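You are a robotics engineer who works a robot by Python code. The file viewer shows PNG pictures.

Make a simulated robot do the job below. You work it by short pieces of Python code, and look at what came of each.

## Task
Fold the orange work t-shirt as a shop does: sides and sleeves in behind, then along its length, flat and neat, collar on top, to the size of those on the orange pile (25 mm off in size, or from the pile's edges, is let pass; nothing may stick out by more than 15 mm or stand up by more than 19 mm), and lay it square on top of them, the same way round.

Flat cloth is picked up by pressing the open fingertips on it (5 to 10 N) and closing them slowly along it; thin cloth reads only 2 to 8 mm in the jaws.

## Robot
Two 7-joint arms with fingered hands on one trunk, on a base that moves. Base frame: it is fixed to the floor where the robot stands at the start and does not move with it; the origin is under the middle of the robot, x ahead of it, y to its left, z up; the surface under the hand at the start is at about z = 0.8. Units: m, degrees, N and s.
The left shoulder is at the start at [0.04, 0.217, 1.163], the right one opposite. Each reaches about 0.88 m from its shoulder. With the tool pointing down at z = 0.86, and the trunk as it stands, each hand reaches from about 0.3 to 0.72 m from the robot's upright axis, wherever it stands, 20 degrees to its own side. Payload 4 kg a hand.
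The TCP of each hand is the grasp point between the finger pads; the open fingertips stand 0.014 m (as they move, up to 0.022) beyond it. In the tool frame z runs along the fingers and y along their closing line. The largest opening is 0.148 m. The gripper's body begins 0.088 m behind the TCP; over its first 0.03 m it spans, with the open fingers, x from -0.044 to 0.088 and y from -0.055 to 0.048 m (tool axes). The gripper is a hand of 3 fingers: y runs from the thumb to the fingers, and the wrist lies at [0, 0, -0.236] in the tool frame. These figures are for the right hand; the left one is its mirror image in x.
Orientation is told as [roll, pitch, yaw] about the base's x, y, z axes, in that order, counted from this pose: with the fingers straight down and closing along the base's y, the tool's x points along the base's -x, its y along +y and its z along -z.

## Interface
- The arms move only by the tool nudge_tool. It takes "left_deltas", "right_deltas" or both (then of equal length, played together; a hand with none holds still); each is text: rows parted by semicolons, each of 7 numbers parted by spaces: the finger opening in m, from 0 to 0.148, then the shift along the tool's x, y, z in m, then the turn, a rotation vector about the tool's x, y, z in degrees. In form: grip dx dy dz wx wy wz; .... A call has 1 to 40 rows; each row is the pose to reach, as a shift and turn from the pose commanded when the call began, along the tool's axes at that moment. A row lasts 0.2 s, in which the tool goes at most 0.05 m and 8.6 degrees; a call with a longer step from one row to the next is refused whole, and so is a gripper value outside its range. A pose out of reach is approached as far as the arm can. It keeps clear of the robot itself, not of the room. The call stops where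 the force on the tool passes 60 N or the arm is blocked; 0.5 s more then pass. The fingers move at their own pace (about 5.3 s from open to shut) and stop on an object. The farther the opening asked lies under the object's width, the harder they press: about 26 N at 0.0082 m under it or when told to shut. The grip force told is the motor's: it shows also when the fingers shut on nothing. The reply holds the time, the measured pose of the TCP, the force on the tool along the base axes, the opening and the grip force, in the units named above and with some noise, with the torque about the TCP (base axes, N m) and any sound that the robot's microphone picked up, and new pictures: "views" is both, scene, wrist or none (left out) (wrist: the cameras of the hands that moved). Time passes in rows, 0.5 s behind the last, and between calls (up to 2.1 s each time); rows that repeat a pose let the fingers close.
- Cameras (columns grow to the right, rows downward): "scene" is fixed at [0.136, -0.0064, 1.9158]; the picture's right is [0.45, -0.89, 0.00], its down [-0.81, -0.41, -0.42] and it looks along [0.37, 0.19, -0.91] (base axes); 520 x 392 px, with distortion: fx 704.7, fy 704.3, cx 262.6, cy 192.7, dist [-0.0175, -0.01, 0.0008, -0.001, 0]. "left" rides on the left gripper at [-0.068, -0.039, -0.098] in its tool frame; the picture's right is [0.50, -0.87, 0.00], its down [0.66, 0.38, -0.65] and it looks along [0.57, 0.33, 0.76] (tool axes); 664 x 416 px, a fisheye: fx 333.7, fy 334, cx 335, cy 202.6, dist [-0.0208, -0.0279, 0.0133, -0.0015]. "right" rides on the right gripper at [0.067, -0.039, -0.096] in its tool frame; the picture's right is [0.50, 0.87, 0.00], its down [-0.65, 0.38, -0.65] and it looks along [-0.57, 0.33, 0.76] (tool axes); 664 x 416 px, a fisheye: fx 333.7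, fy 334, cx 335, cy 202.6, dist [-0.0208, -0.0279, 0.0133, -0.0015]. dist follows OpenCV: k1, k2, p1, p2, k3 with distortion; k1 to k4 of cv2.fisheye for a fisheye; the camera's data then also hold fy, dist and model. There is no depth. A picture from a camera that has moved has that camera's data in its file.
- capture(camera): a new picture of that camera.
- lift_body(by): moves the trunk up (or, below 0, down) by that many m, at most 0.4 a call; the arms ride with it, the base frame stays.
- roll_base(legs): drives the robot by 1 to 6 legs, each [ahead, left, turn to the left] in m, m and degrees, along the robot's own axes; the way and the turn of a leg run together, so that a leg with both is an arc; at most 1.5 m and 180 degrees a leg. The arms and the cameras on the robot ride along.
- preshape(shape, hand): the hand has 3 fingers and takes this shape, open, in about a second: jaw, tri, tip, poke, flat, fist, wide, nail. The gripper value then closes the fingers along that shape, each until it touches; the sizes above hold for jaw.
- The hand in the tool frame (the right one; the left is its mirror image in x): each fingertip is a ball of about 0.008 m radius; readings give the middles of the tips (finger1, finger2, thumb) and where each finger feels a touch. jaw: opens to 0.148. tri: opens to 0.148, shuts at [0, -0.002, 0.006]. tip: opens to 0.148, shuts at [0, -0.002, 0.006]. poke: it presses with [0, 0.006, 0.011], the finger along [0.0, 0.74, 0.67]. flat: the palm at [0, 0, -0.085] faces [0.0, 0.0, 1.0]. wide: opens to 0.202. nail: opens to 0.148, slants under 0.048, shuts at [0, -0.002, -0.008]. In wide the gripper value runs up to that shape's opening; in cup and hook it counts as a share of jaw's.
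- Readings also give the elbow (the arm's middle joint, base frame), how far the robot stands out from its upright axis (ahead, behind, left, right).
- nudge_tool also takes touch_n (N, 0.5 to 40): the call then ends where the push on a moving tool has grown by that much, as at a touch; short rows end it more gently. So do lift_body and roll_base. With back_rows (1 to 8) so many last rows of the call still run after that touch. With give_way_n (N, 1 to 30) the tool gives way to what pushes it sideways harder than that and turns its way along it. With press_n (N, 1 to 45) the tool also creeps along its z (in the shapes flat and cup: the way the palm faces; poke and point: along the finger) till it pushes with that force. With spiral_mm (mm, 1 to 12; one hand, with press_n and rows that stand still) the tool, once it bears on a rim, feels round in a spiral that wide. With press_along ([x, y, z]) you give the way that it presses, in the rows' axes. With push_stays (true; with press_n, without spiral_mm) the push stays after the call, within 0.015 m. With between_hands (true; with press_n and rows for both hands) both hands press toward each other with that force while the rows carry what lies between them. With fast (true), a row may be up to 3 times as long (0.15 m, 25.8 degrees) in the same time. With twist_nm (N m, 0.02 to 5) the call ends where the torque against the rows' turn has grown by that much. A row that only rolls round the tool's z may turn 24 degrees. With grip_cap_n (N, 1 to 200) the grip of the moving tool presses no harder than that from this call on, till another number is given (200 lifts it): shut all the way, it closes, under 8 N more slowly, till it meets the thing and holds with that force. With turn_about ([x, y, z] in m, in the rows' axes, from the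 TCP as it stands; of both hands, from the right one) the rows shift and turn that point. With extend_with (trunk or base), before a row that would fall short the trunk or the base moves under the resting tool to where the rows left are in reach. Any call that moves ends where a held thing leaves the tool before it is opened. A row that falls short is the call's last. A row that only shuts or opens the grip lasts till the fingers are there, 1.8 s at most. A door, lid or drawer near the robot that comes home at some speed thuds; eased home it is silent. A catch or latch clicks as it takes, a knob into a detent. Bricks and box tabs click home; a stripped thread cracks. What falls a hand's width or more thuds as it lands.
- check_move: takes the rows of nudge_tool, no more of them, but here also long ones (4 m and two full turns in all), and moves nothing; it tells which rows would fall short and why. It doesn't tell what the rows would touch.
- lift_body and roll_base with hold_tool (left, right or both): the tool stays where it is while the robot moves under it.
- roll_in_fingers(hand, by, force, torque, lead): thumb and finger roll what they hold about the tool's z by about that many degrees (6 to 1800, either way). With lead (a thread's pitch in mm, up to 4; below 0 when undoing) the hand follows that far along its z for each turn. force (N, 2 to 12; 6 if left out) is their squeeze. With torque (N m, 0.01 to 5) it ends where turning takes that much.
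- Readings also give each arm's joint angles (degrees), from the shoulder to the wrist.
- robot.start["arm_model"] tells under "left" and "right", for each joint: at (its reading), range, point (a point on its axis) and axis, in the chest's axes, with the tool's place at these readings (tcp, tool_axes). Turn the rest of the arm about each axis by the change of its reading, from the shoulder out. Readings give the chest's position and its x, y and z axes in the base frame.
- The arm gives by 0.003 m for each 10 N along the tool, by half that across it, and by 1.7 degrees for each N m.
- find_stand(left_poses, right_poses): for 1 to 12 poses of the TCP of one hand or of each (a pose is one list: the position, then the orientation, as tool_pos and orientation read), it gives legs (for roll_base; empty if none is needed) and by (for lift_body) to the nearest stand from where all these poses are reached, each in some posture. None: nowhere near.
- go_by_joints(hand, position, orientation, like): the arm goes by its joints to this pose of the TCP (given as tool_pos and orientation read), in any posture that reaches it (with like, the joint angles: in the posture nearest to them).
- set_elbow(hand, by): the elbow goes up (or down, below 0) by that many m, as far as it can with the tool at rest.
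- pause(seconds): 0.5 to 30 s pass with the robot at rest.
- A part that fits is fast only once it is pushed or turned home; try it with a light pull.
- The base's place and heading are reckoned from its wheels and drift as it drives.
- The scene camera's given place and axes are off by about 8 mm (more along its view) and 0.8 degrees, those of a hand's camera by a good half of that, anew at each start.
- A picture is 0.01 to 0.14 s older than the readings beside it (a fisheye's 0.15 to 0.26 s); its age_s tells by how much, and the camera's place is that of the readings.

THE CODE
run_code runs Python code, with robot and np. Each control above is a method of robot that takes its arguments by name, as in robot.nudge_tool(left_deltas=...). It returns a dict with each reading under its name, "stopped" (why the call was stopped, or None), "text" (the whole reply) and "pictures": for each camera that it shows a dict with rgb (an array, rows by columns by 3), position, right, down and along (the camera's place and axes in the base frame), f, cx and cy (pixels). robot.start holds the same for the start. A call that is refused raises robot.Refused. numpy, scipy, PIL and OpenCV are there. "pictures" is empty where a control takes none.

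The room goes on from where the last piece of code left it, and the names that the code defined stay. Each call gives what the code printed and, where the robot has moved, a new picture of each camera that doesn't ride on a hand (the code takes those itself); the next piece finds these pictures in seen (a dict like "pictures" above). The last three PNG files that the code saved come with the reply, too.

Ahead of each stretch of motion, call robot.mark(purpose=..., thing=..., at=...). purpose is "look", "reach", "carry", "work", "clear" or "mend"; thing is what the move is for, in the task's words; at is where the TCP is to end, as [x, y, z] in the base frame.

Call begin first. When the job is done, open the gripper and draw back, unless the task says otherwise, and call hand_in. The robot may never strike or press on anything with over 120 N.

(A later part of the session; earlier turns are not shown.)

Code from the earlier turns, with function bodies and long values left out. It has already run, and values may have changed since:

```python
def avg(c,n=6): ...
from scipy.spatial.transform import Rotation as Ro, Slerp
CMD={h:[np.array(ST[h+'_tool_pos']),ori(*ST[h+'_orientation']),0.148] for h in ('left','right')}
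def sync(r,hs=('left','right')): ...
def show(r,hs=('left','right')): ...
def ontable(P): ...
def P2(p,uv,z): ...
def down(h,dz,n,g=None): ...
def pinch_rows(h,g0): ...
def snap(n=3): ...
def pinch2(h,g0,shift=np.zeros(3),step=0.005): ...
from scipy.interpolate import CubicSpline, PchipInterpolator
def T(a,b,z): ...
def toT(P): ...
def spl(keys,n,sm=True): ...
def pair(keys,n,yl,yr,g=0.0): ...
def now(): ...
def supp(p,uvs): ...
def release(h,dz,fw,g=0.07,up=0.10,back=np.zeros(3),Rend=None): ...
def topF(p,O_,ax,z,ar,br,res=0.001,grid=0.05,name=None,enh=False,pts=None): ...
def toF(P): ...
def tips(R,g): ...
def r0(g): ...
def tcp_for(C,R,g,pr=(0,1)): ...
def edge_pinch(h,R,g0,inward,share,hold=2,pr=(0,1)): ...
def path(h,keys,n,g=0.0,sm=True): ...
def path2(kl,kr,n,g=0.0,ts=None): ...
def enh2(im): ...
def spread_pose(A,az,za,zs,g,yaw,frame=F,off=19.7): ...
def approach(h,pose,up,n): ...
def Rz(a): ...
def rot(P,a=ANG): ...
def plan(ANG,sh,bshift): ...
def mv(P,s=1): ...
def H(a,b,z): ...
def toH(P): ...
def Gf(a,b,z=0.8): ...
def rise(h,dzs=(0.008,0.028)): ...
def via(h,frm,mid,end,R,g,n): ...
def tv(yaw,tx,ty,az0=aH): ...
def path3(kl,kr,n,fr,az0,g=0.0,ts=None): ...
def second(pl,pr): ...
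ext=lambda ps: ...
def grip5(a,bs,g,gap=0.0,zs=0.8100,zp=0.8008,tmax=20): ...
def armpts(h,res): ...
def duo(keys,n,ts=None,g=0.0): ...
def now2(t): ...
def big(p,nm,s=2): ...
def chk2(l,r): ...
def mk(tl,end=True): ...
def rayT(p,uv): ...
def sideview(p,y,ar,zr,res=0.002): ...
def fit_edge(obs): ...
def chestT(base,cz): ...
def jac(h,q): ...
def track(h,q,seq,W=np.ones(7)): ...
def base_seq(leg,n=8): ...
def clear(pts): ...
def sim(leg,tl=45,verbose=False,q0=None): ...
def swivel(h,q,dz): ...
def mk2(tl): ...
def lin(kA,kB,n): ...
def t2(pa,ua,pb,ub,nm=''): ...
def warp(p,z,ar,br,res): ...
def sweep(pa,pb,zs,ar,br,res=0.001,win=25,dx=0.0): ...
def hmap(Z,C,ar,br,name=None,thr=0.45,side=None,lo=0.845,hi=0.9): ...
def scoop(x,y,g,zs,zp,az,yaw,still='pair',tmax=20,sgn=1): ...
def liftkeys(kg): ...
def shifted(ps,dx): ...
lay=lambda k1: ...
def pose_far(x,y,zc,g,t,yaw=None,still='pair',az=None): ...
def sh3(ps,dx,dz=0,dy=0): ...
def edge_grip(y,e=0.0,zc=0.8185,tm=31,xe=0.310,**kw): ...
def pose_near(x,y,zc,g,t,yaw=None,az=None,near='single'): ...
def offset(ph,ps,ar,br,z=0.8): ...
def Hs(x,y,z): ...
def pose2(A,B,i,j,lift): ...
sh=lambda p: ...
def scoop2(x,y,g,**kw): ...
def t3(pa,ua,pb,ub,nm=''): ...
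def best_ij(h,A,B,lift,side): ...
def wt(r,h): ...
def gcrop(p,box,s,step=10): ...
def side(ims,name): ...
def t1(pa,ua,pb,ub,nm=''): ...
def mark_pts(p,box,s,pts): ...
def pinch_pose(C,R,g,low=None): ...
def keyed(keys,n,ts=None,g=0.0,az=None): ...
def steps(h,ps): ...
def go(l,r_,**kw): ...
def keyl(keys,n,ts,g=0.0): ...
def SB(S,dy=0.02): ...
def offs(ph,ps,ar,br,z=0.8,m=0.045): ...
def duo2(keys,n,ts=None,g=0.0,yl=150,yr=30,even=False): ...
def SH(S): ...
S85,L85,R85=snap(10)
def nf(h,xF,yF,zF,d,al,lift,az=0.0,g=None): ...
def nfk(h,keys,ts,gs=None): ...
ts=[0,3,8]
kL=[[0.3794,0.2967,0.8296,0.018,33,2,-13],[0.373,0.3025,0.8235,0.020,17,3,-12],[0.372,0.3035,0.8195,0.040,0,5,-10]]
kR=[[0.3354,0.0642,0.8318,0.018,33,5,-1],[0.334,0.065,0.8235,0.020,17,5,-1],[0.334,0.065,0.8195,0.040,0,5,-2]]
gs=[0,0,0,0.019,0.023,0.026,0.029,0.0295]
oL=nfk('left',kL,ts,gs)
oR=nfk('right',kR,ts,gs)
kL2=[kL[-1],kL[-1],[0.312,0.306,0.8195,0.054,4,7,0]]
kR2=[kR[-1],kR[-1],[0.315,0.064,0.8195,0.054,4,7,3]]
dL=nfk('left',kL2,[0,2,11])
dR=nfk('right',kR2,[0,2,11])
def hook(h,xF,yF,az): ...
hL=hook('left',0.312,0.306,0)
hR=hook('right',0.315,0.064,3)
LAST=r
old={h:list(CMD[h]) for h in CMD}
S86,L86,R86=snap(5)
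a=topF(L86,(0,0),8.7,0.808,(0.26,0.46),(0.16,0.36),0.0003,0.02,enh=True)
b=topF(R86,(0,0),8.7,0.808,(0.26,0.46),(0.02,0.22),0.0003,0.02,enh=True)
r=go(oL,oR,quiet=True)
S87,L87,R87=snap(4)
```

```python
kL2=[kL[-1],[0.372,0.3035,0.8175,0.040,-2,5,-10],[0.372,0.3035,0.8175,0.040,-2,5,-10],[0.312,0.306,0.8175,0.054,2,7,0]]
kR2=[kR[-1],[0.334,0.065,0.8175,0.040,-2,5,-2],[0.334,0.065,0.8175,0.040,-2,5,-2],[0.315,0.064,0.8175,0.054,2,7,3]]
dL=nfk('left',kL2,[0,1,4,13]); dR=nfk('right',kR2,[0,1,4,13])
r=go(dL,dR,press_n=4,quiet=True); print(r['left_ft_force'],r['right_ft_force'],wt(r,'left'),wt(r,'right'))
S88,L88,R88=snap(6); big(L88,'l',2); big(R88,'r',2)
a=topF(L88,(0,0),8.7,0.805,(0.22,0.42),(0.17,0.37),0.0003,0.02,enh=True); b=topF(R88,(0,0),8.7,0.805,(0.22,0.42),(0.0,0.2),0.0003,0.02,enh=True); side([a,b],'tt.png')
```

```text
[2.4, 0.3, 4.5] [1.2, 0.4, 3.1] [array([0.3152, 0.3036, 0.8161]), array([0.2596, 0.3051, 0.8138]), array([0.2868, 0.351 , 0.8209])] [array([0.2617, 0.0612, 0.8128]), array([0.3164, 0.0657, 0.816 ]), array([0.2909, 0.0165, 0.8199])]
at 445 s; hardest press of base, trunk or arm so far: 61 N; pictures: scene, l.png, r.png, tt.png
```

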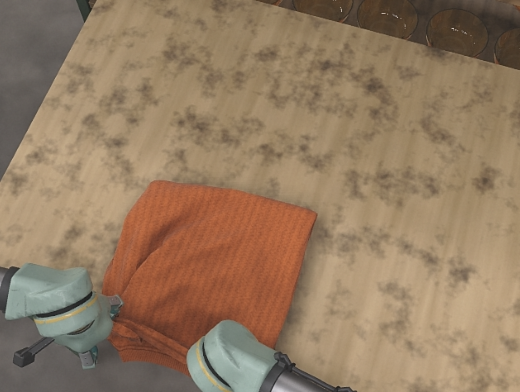

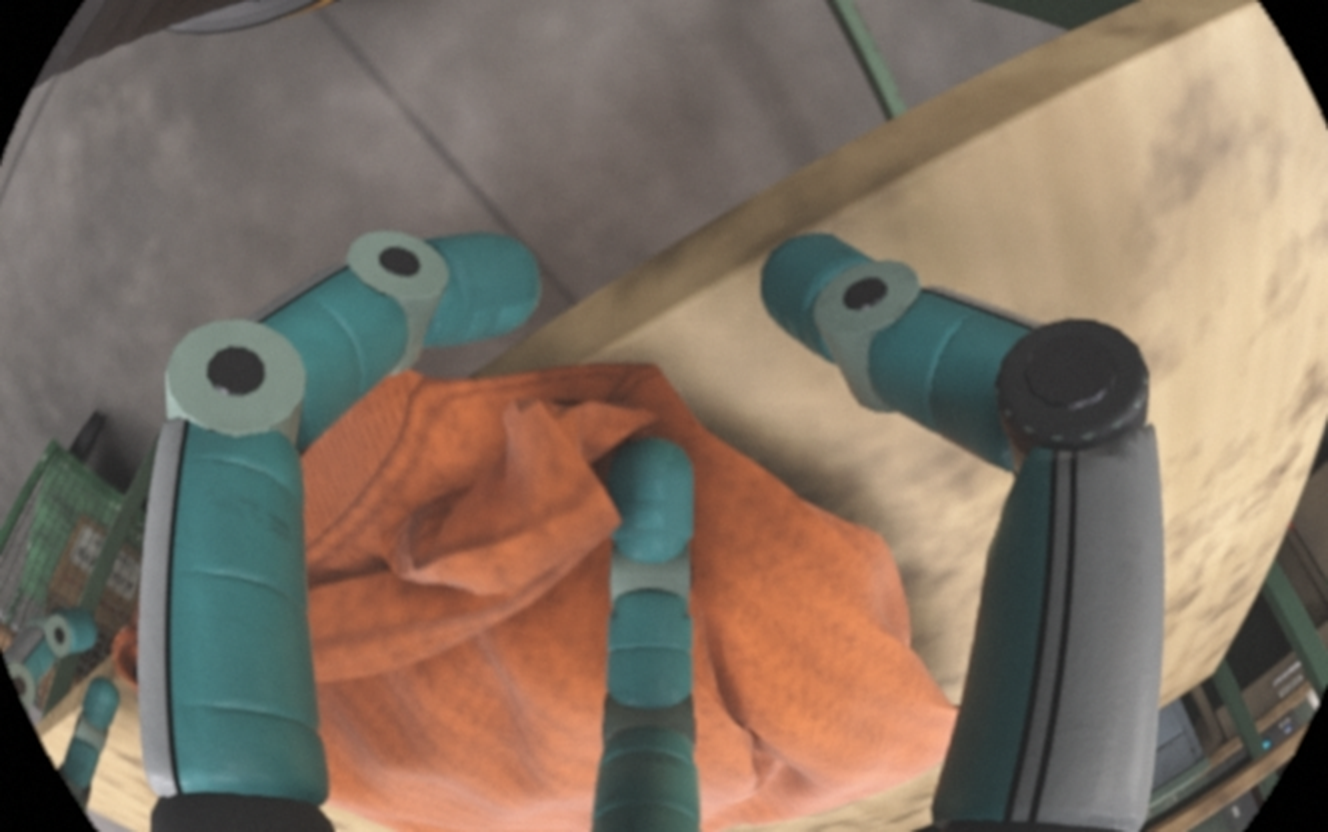

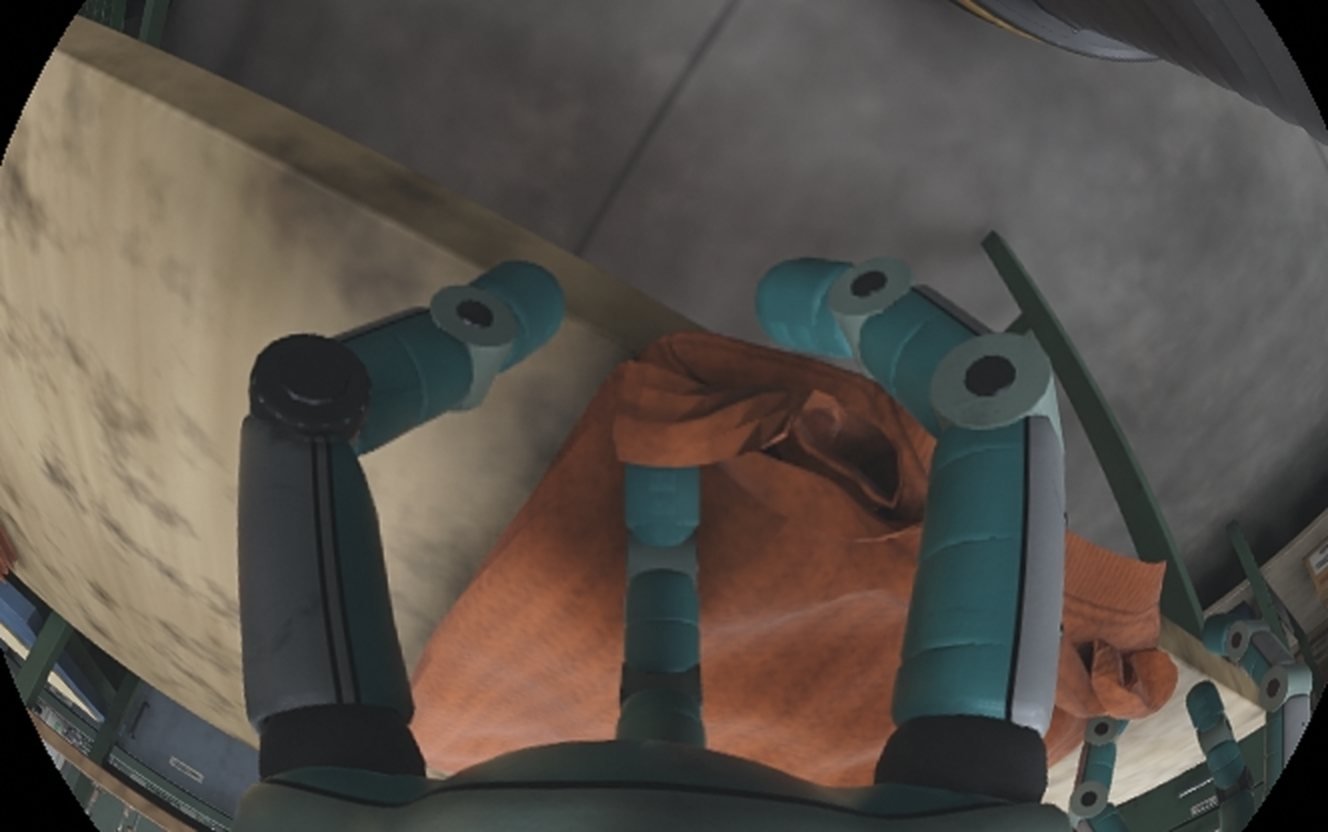

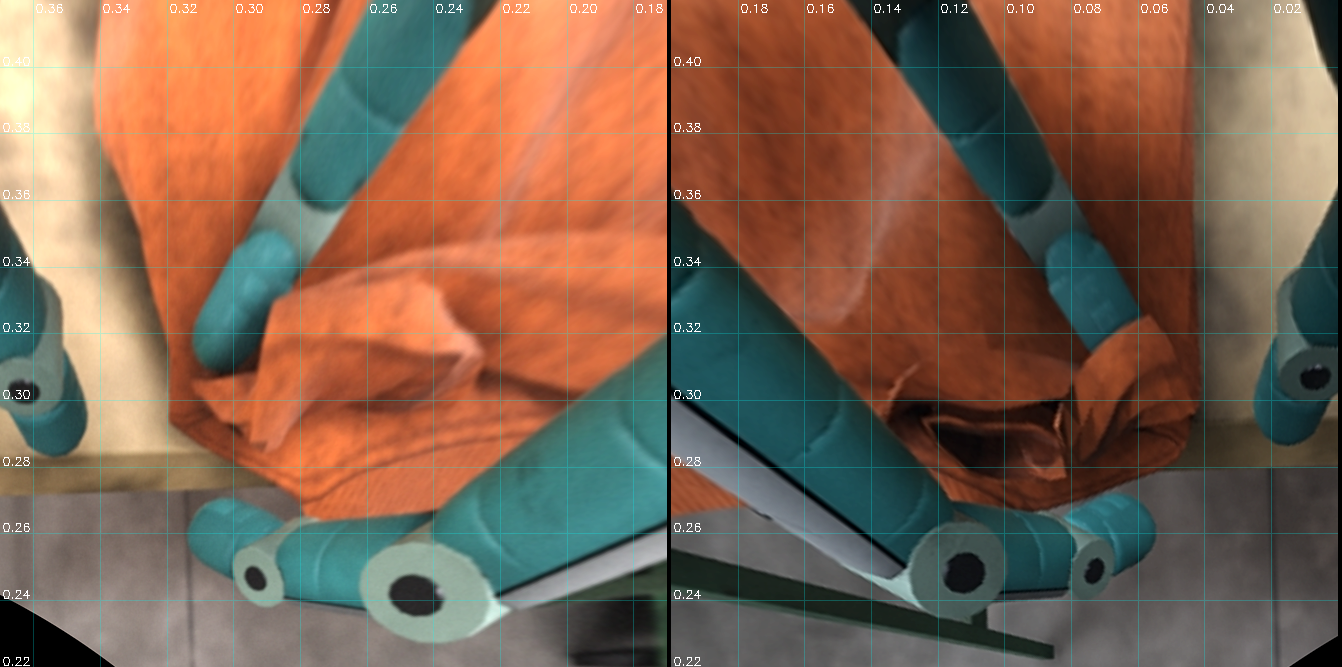

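```python
S88=avg('scene',10); S88['cam']='scene'
topF(SH(S88),(0,0),8.7,0.82,(0.26,0.66),(-0.02,0.40),0.0005,0.02,enh=True,name='ts.png')
zs=np.arange(0.80,0.875,0.002); ar=(0.30,0.64); br=(0.0,0.37)
out=[]
for pa,pb in ((L88,SH(S88)),(R88,SH(S88))):
    Z,C=sweep(pa,pb,zs,ar,br,win=25); out.append(hmap(Z,C,ar,br,lo=0.8,hi=0.87,thr=0.35))
side(out,'h1.png')
```

```text
at 445 s; hardest press of base, trunk or arm so far: 61 N; pictures: ts.png, h1.png
```

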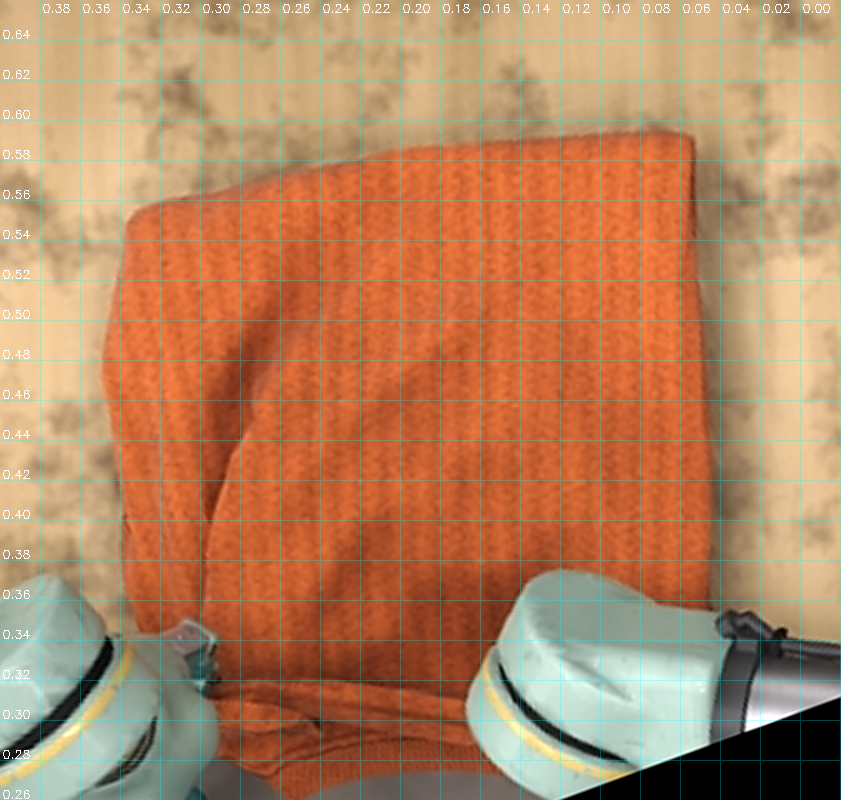

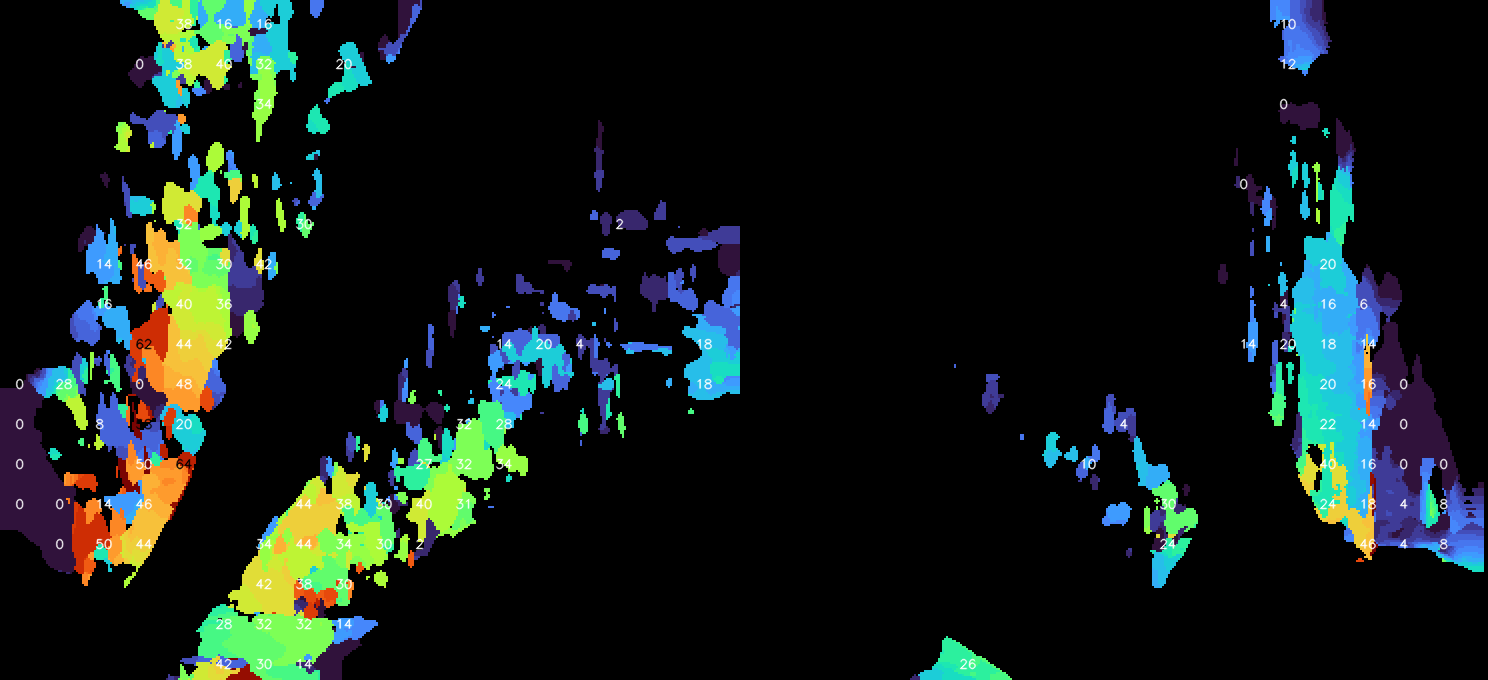

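```python
S89,L89,R89=snap(3)
big(S89,'a'); big(L89,'b'); big(R89,'c')
```

```text
at 445 s; hardest press of base, trunk or arm so far: 61 N; pictures: a.png, b.png, c.png
```

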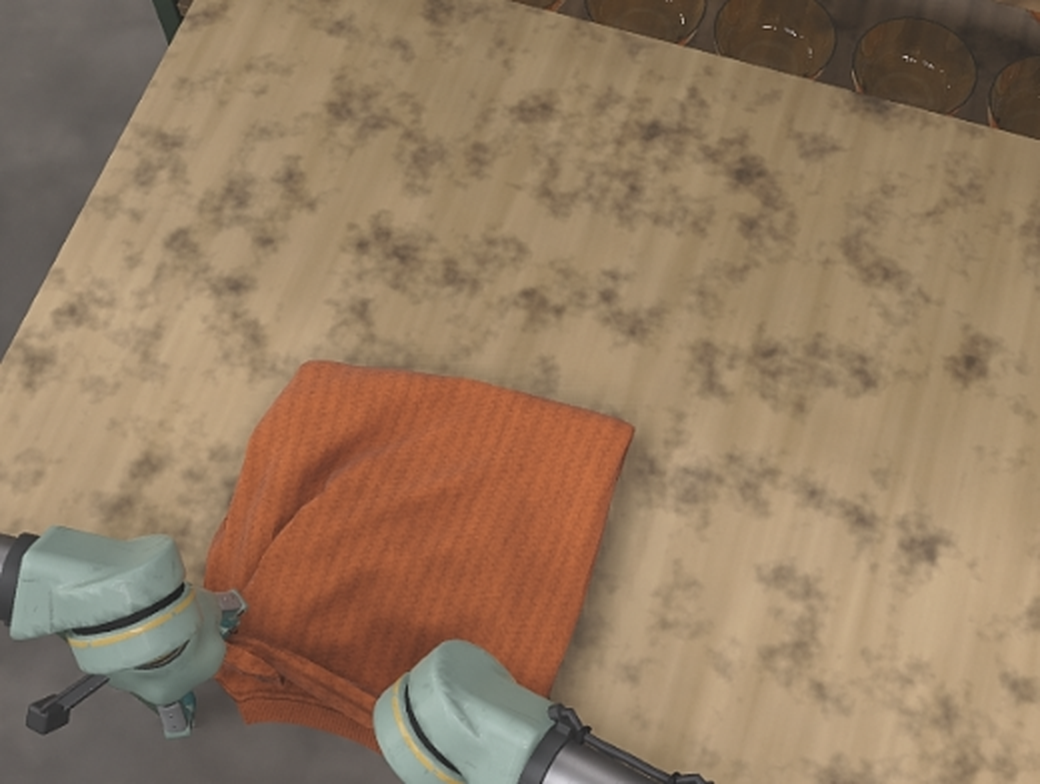

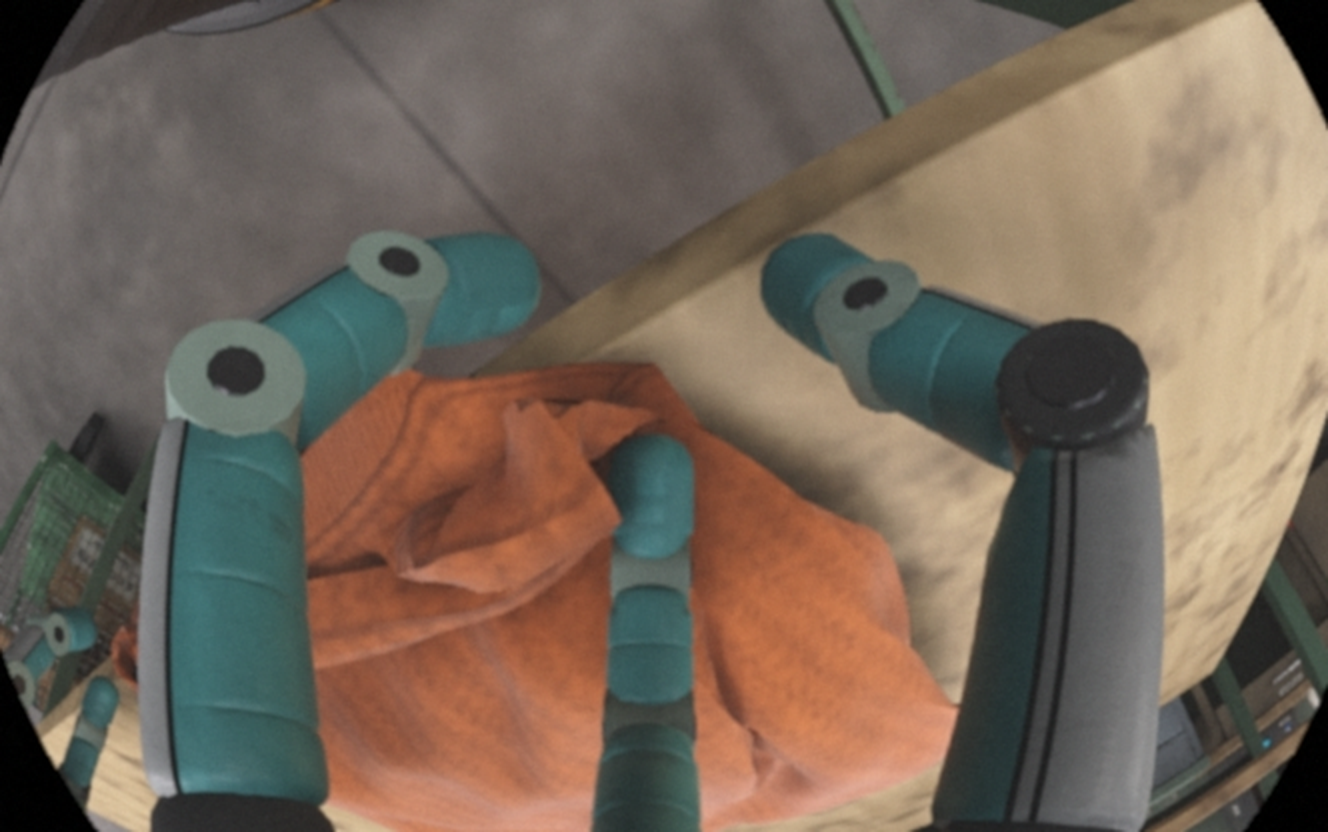

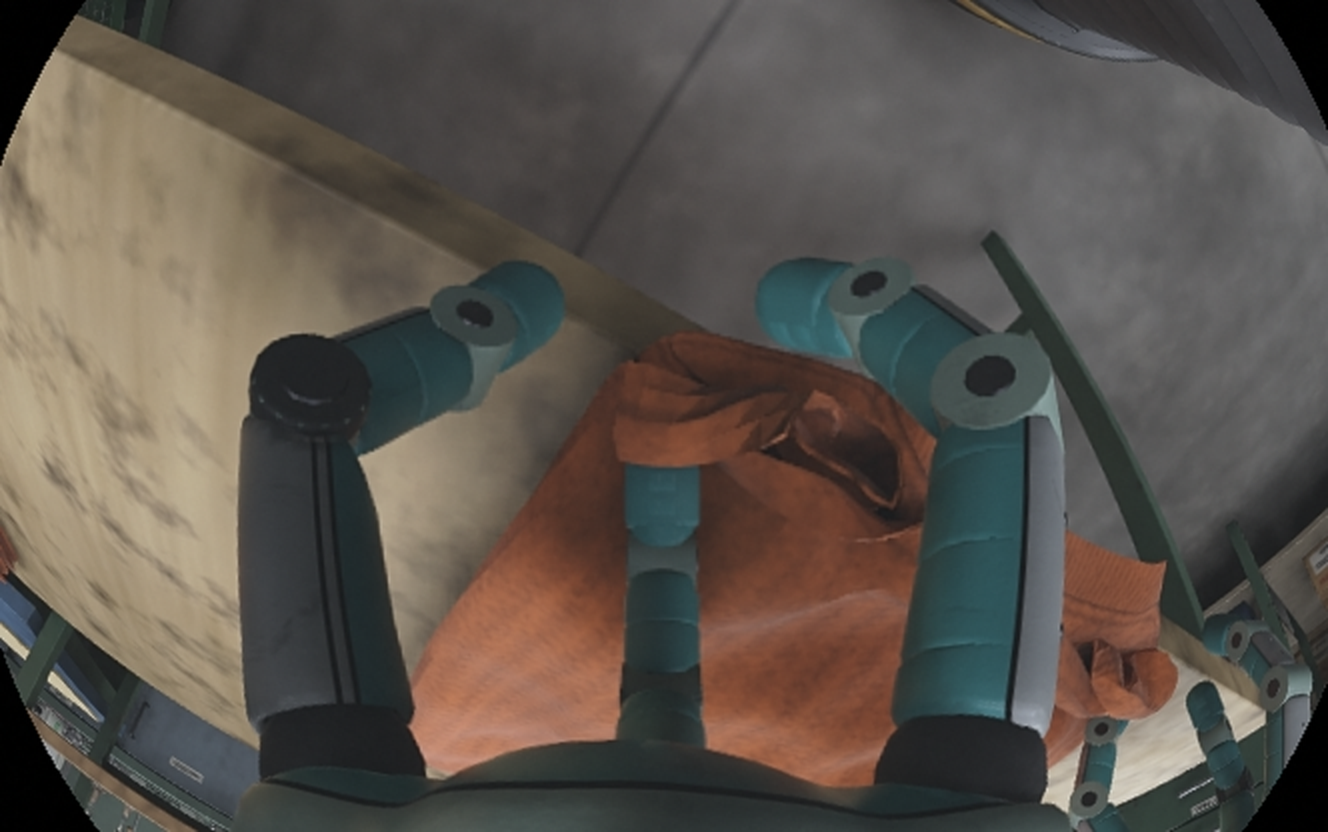

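```python
show(LAST)
for h in ('left','right'): print(h,wt(LAST,h), 'CMD',toT(CMD[h][0]).round(4),CMD[h][2], [toT(CMD[h][0]+t).round(4) for t in tips(CMD[h][1],CMD[h][2])])
print([k for k in LAST.keys()])
print(LAST['text'])
a=topF(SH(S89),(0,0),8.7,0.82,(0.2,0.66),(-0.05,0.45),0.0006,0.05,name='a.png',enh=True)
side([gcrop(L89,(140,140,480,416),3),],'b.png')
side([gcrop(R89,(220,120,620,400),3),],'c.png')
```

```text
t 443.7 stopped None
left [0.2345, 0.3594, 0.8228] [-6.6, 2.5, -171.5] F [2.4, 0.3, 4.5] gap 0.0459 gf 0.1 q [93.9, 29.8, -99.0, 111.3, -127.3, 107.1, 136.8]
   tips [[-0.0269, 0.0156, 0.0061], [0.0288, 0.0169, 0.0061], [0.0004, -0.0308, 0.0055]] elbow [0.11, 0.583, 1.097]
right [0.2784, 0.0911, 0.8224] [-6.6, -2.1, 11.4] F [1.2, 0.4, 3.1] gap 0.047 gf 0.2 q [97.8, 30.2, -104.4, 111.4, -122.4, 101.0, 137.4]
   tips [[0.027, 0.0154, 0.0069], [-0.028, 0.0172, 0.0055], [-0.0003, -0.031, 0.0061]] elbow [0.227, -0.156, 1.116]
base [-0.1969, 0.1575, 9.2] chest [-0.192, 0.1565, 1.0782]
   left joints allow a turn about the tool's z of [320.0, -60.0]
   right joints allow a turn about the tool's z of [60.0, -320.0]
   hardest press of base, trunk or arm so far 61 N
   stops so far 1
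left [array([0.3152, 0.3036, 0.8161]), array([0.2596, 0.3051, 0.8138]), array([0.2868, 0.351 , 0.8209])] CMD [0.2862 0.3198 0.8228] 0.04562759464032152 [array([0.3134, 0.3049, 0.8162]), array([0.2595, 0.3051, 0.8139]), array([0.2864, 0.3515, 0.8204])]
right [array([0.2617, 0.0612, 0.8128]), array([0.3164, 0.0657, 0.816 ]), array([0.2909, 0.0165, 0.8199])] CMD [0.289  0.0479 0.8224] 0.04562759464032152 [array([0.2616, 0.0615, 0.8137]), array([0.3155, 0.064 , 0.8156]), array([0.2906, 0.0163, 0.82  ])]
['stopped', 'text', 'time_s', 'left_tool_pos', 'left_orientation', 'left_ft_force', 'left_ft_torque', 'left_finger_gap', 'left_gripper_force', 'left_shape', 'left_fingertips', 'left_joint angles', 'left_elbow', 'right_tool_pos', 'right_orientation', 'right_ft_force', 'right_ft_torque', 'right_finger_gap', 'right_gripper_force', 'right_shape', 'right_fingertips', 'right_joint angles', 'right_elbow', "left joints allow a turn about the tool's z of", "right joints allow a turn about the tool's z of", 'trunk travel left (down, up)', 'robot x, y, heading', 'stands out', 'chest position', 'chest axes', 'hardest press of base, trunk or arm so far', 'stops so far', 'pictures']
time_s: 443.7
left_tool_pos: [0.2345, 0.3594, 0.8228]
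left_orientation: [-6.6, 2.5, -171.5]
left_ft_force: [2.4, 0.3, 4.5]
left_ft_torque: [-0.14, -0.14, 0.03]
left_finger_gap: 0.0459
left_gripper_force: 0.1
left_shape: jaw
left_fingertips: [[-0.0269, 0.0156, 0.0061], [0.0288, 0.0169, 0.0061], [0.0004, -0.0308, 0.0055]]
left_joint angles: [93.9, 29.8, -99.0, 111.3, -127.3, 107.1, 136.8]
left_elbow: [0.11, 0.583, 1.097]
right_tool_pos: [0.2784, 0.0911, 0.8224]
right_orientation: [-6.6, -2.1, 11.4]
right_ft_force: [1.2, 0.4, 3.1]
right_ft_torque: [0.07, -0.01, -0.01]
right_finger_gap: 0.047
right_gripper_force: 0.2
right_shape: jaw
right_fingertips: [[0.027, 0.0154, 0.0069], [-0.028, 0.0172, 0.0055], [-0.0003, -0.031, 0.0061]]
right_joint angles: [97.8, 30.2, -104.4, 111.4, -122.4, 101.0, 137.4]
right_elbow: [0.227, -0.156, 1.116]
left joints allow a turn about the tool's z of: [320.0, -60.0]
right joints allow a turn about the tool's z of: [60.0, -320.0]
trunk travel left (down, up): [-0.249, 0.257]
robot x, y, heading: [-0.1969, 0.1575, 9.2]
stands out: [0.52, 0.28, 0.44, 0.44]
chest position: [-0.192, 0.1565, 1.0782]
chest axes: [[0.9871, 0.1599, -0.0045], [-0.1599, 0.9871, 0.0001], [0.0044, 0.0006, 1.0]]
hardest press of base, trunk or arm so far: 61 N
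stops so far: 1
at 445 s; hardest press of base, trunk or arm so far: 61 N; pictures: a.png, b.png, c.png
```

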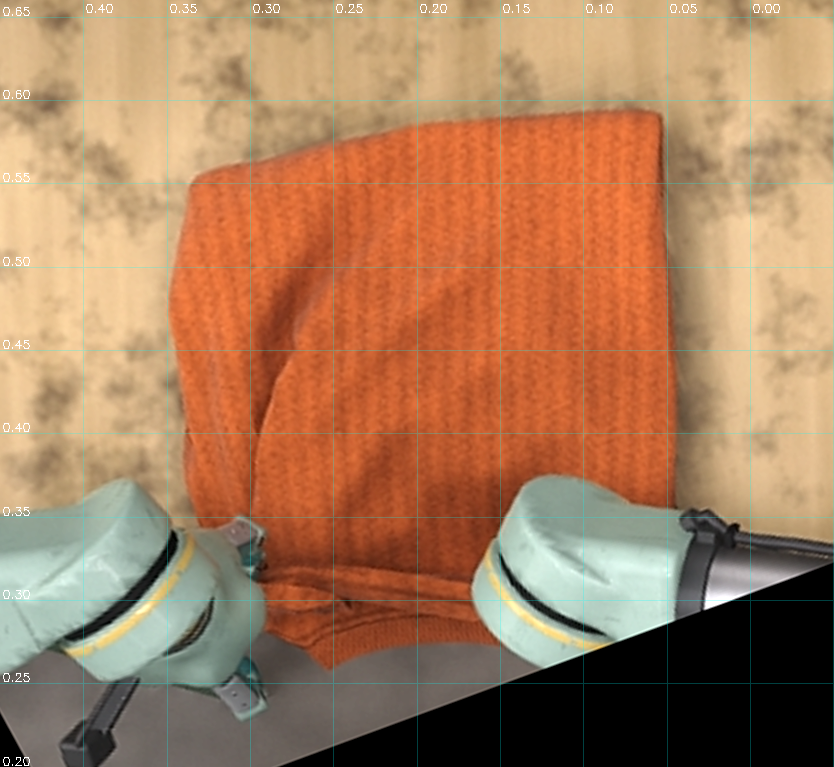

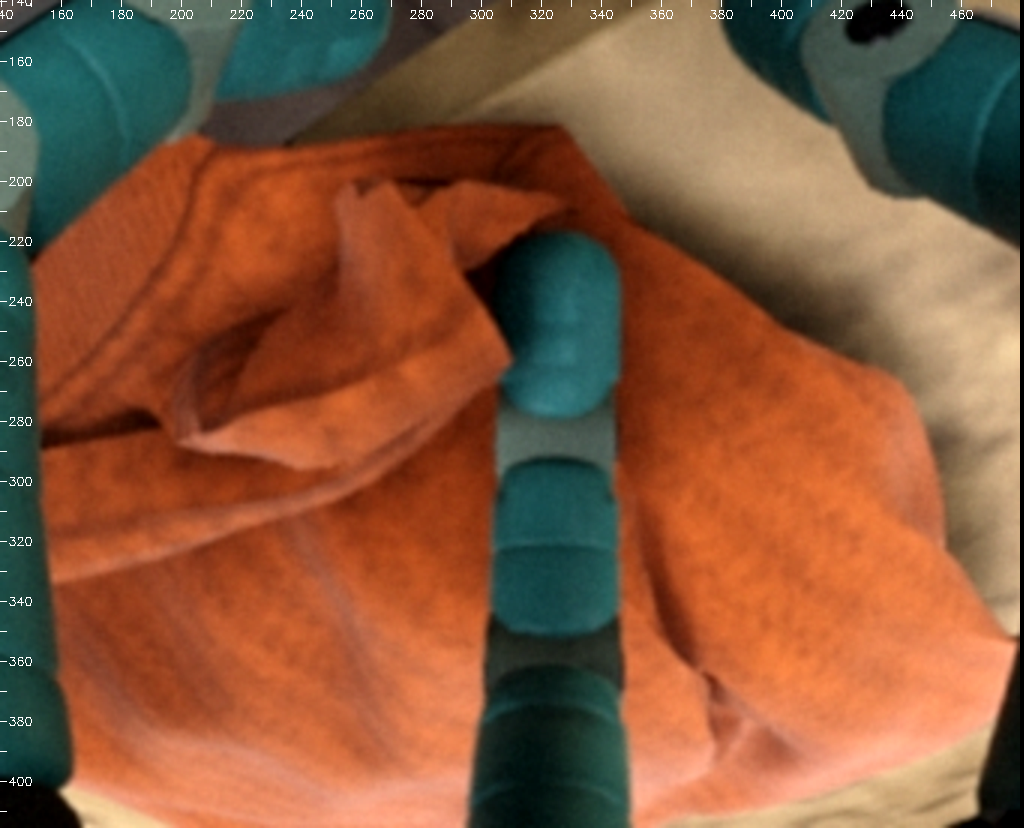

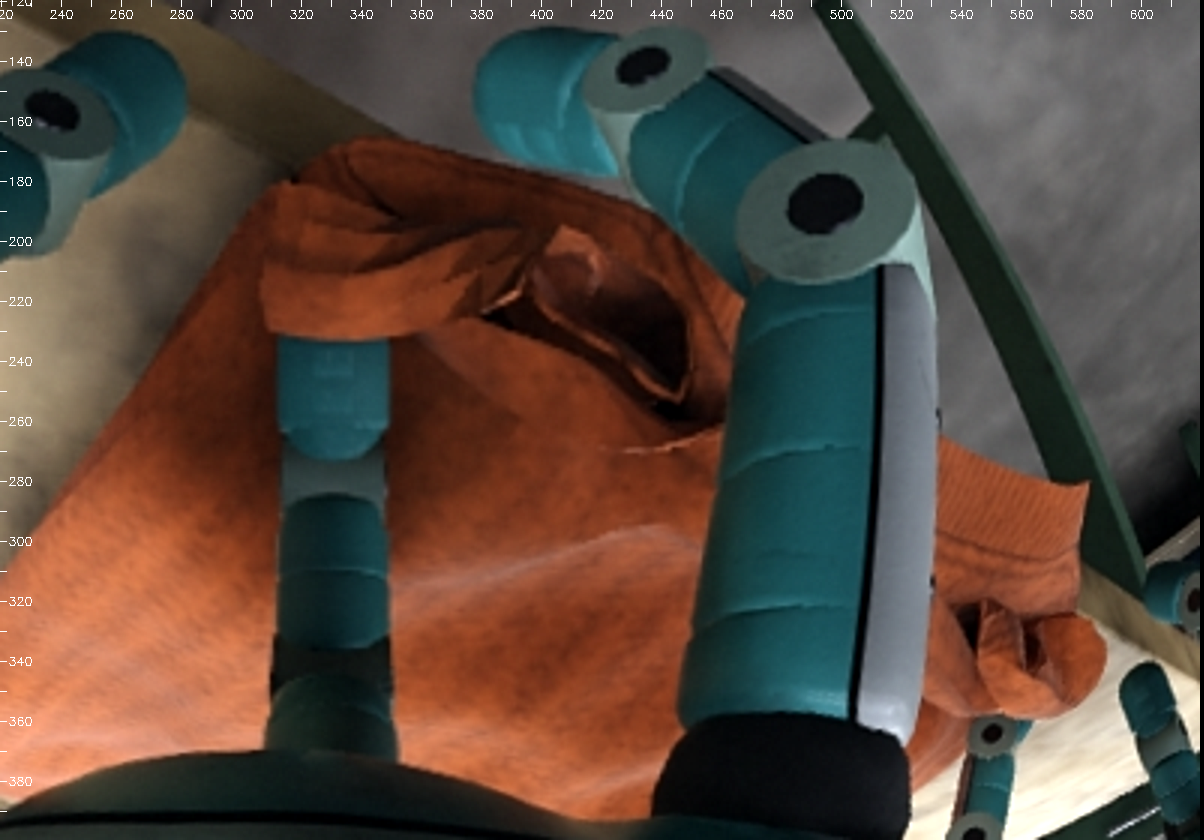

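```python
kl=[[0.3134,0.3049,0.8162,0.054,2.4,7,0],[0.315,0.3049,0.824,0.054,2.4,7,0],[0.322,0.305,0.828,0.054,2.4,7,0],[0.328,0.305,0.823,0.054,2.4,7,0],[0.328,0.305,0.8165,0.054,2.4,7,0],[0.3265,0.305,0.8162,0.054,3,7,0],[0.303,0.305,0.8162,0.054,4,7,0]]
kr=[[0.3155,0.064,0.8156,0.054,2,7,3],[0.3155,0.064,0.8156,0.054,2,7,3],[0.3105,0.064,0.8156,0.054,4,7,3]]
l=nfk('left',kl,[0,1,2,3,4,5,10]); r_=nfk('right',kr,[0,6,10])
l+=[l[-1]]*2; r_+=[r_[-1]]*2
print(steps('left',l),steps('right',r_), np.degrees(Ro.from_matrix(l[0][1]@CMD['left'][1].T).magnitude()),np.degrees(Ro.from_matrix(r_[0][1]@CMD['right'][1].T).magnitude()))
robot.mark(purpose='work',thing='orange work t-shirt',at=list(map(float,l[-1][0])))
r=go(l,r_)
for h in ('left','right'): print(h,wt(r,h))
S90,L90,R90=snap(3)
a=topF(SH(S90),(0,0),8.7,0.82,(0.2,0.66),(-0.05,0.45),0.0006,0.05,name='a.png',enh=True)
big(L90,'b'); big(R90,'c')
```

```text
(np.float64(0.0081), np.float64(0.6)) (np.float64(0.0019), np.float64(0.71)) 0.4282752849329043 0.45196938794238833
t 448.2 stopped None
left [0.2227, 0.3581, 0.8205] [-7.2, 3.5, -171.1] F [1.9, 0.5, 1.8] gap 0.0451 gf 0.1 q [93.6, 30.1, -99.2, 114.7, -129.1, 107.9, 140.2]
   tips [[-0.0269, 0.0156, 0.0061], [0.0264, 0.0152, 0.0051], [0.0004, -0.0308, 0.0055]] elbow [0.109, 0.584, 1.095]
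right [0.2731, 0.0906, 0.8218] [-7.1, -4.3, 11.6] F [1.1, 0.2, 2.5] gap 0.0451 gf 0.2 q [98.0, 30.5, -104.7, 114.7, -125.1, 101.0, 140.6]
   tips [[0.027, 0.0154, 0.0069], [-0.0276, 0.0154, 0.0056], [-0.0003, -0.031, 0.0061]] elbow [0.226, -0.158, 1.117]
base [-0.1969, 0.1575, 9.2] chest [-0.192, 0.1566, 1.0782]
   left_mean force [1.92, 0.66, 2.35]
   right_mean force [1.35, -0.01, 3.66]
   left joints allow a turn about the tool's z of [320.0, -60.0]
   right joints allow a turn about the tool's z of [60.0, -320.0]
   hardest press of base, trunk or arm so far 61 N
   stops so far 1
left [array([0.3011, 0.3059, 0.8152]), array([0.248 , 0.3055, 0.8109]), array([0.2747, 0.3515, 0.8189])]
right [array([0.2567, 0.0613, 0.811 ]), array([0.311 , 0.0642, 0.8164]), array([0.2857, 0.0168, 0.8196])]
at 449 s; hardest press of base, trunk or arm so far: 61 N; pictures: scene, a.png, b.png, c.png
```

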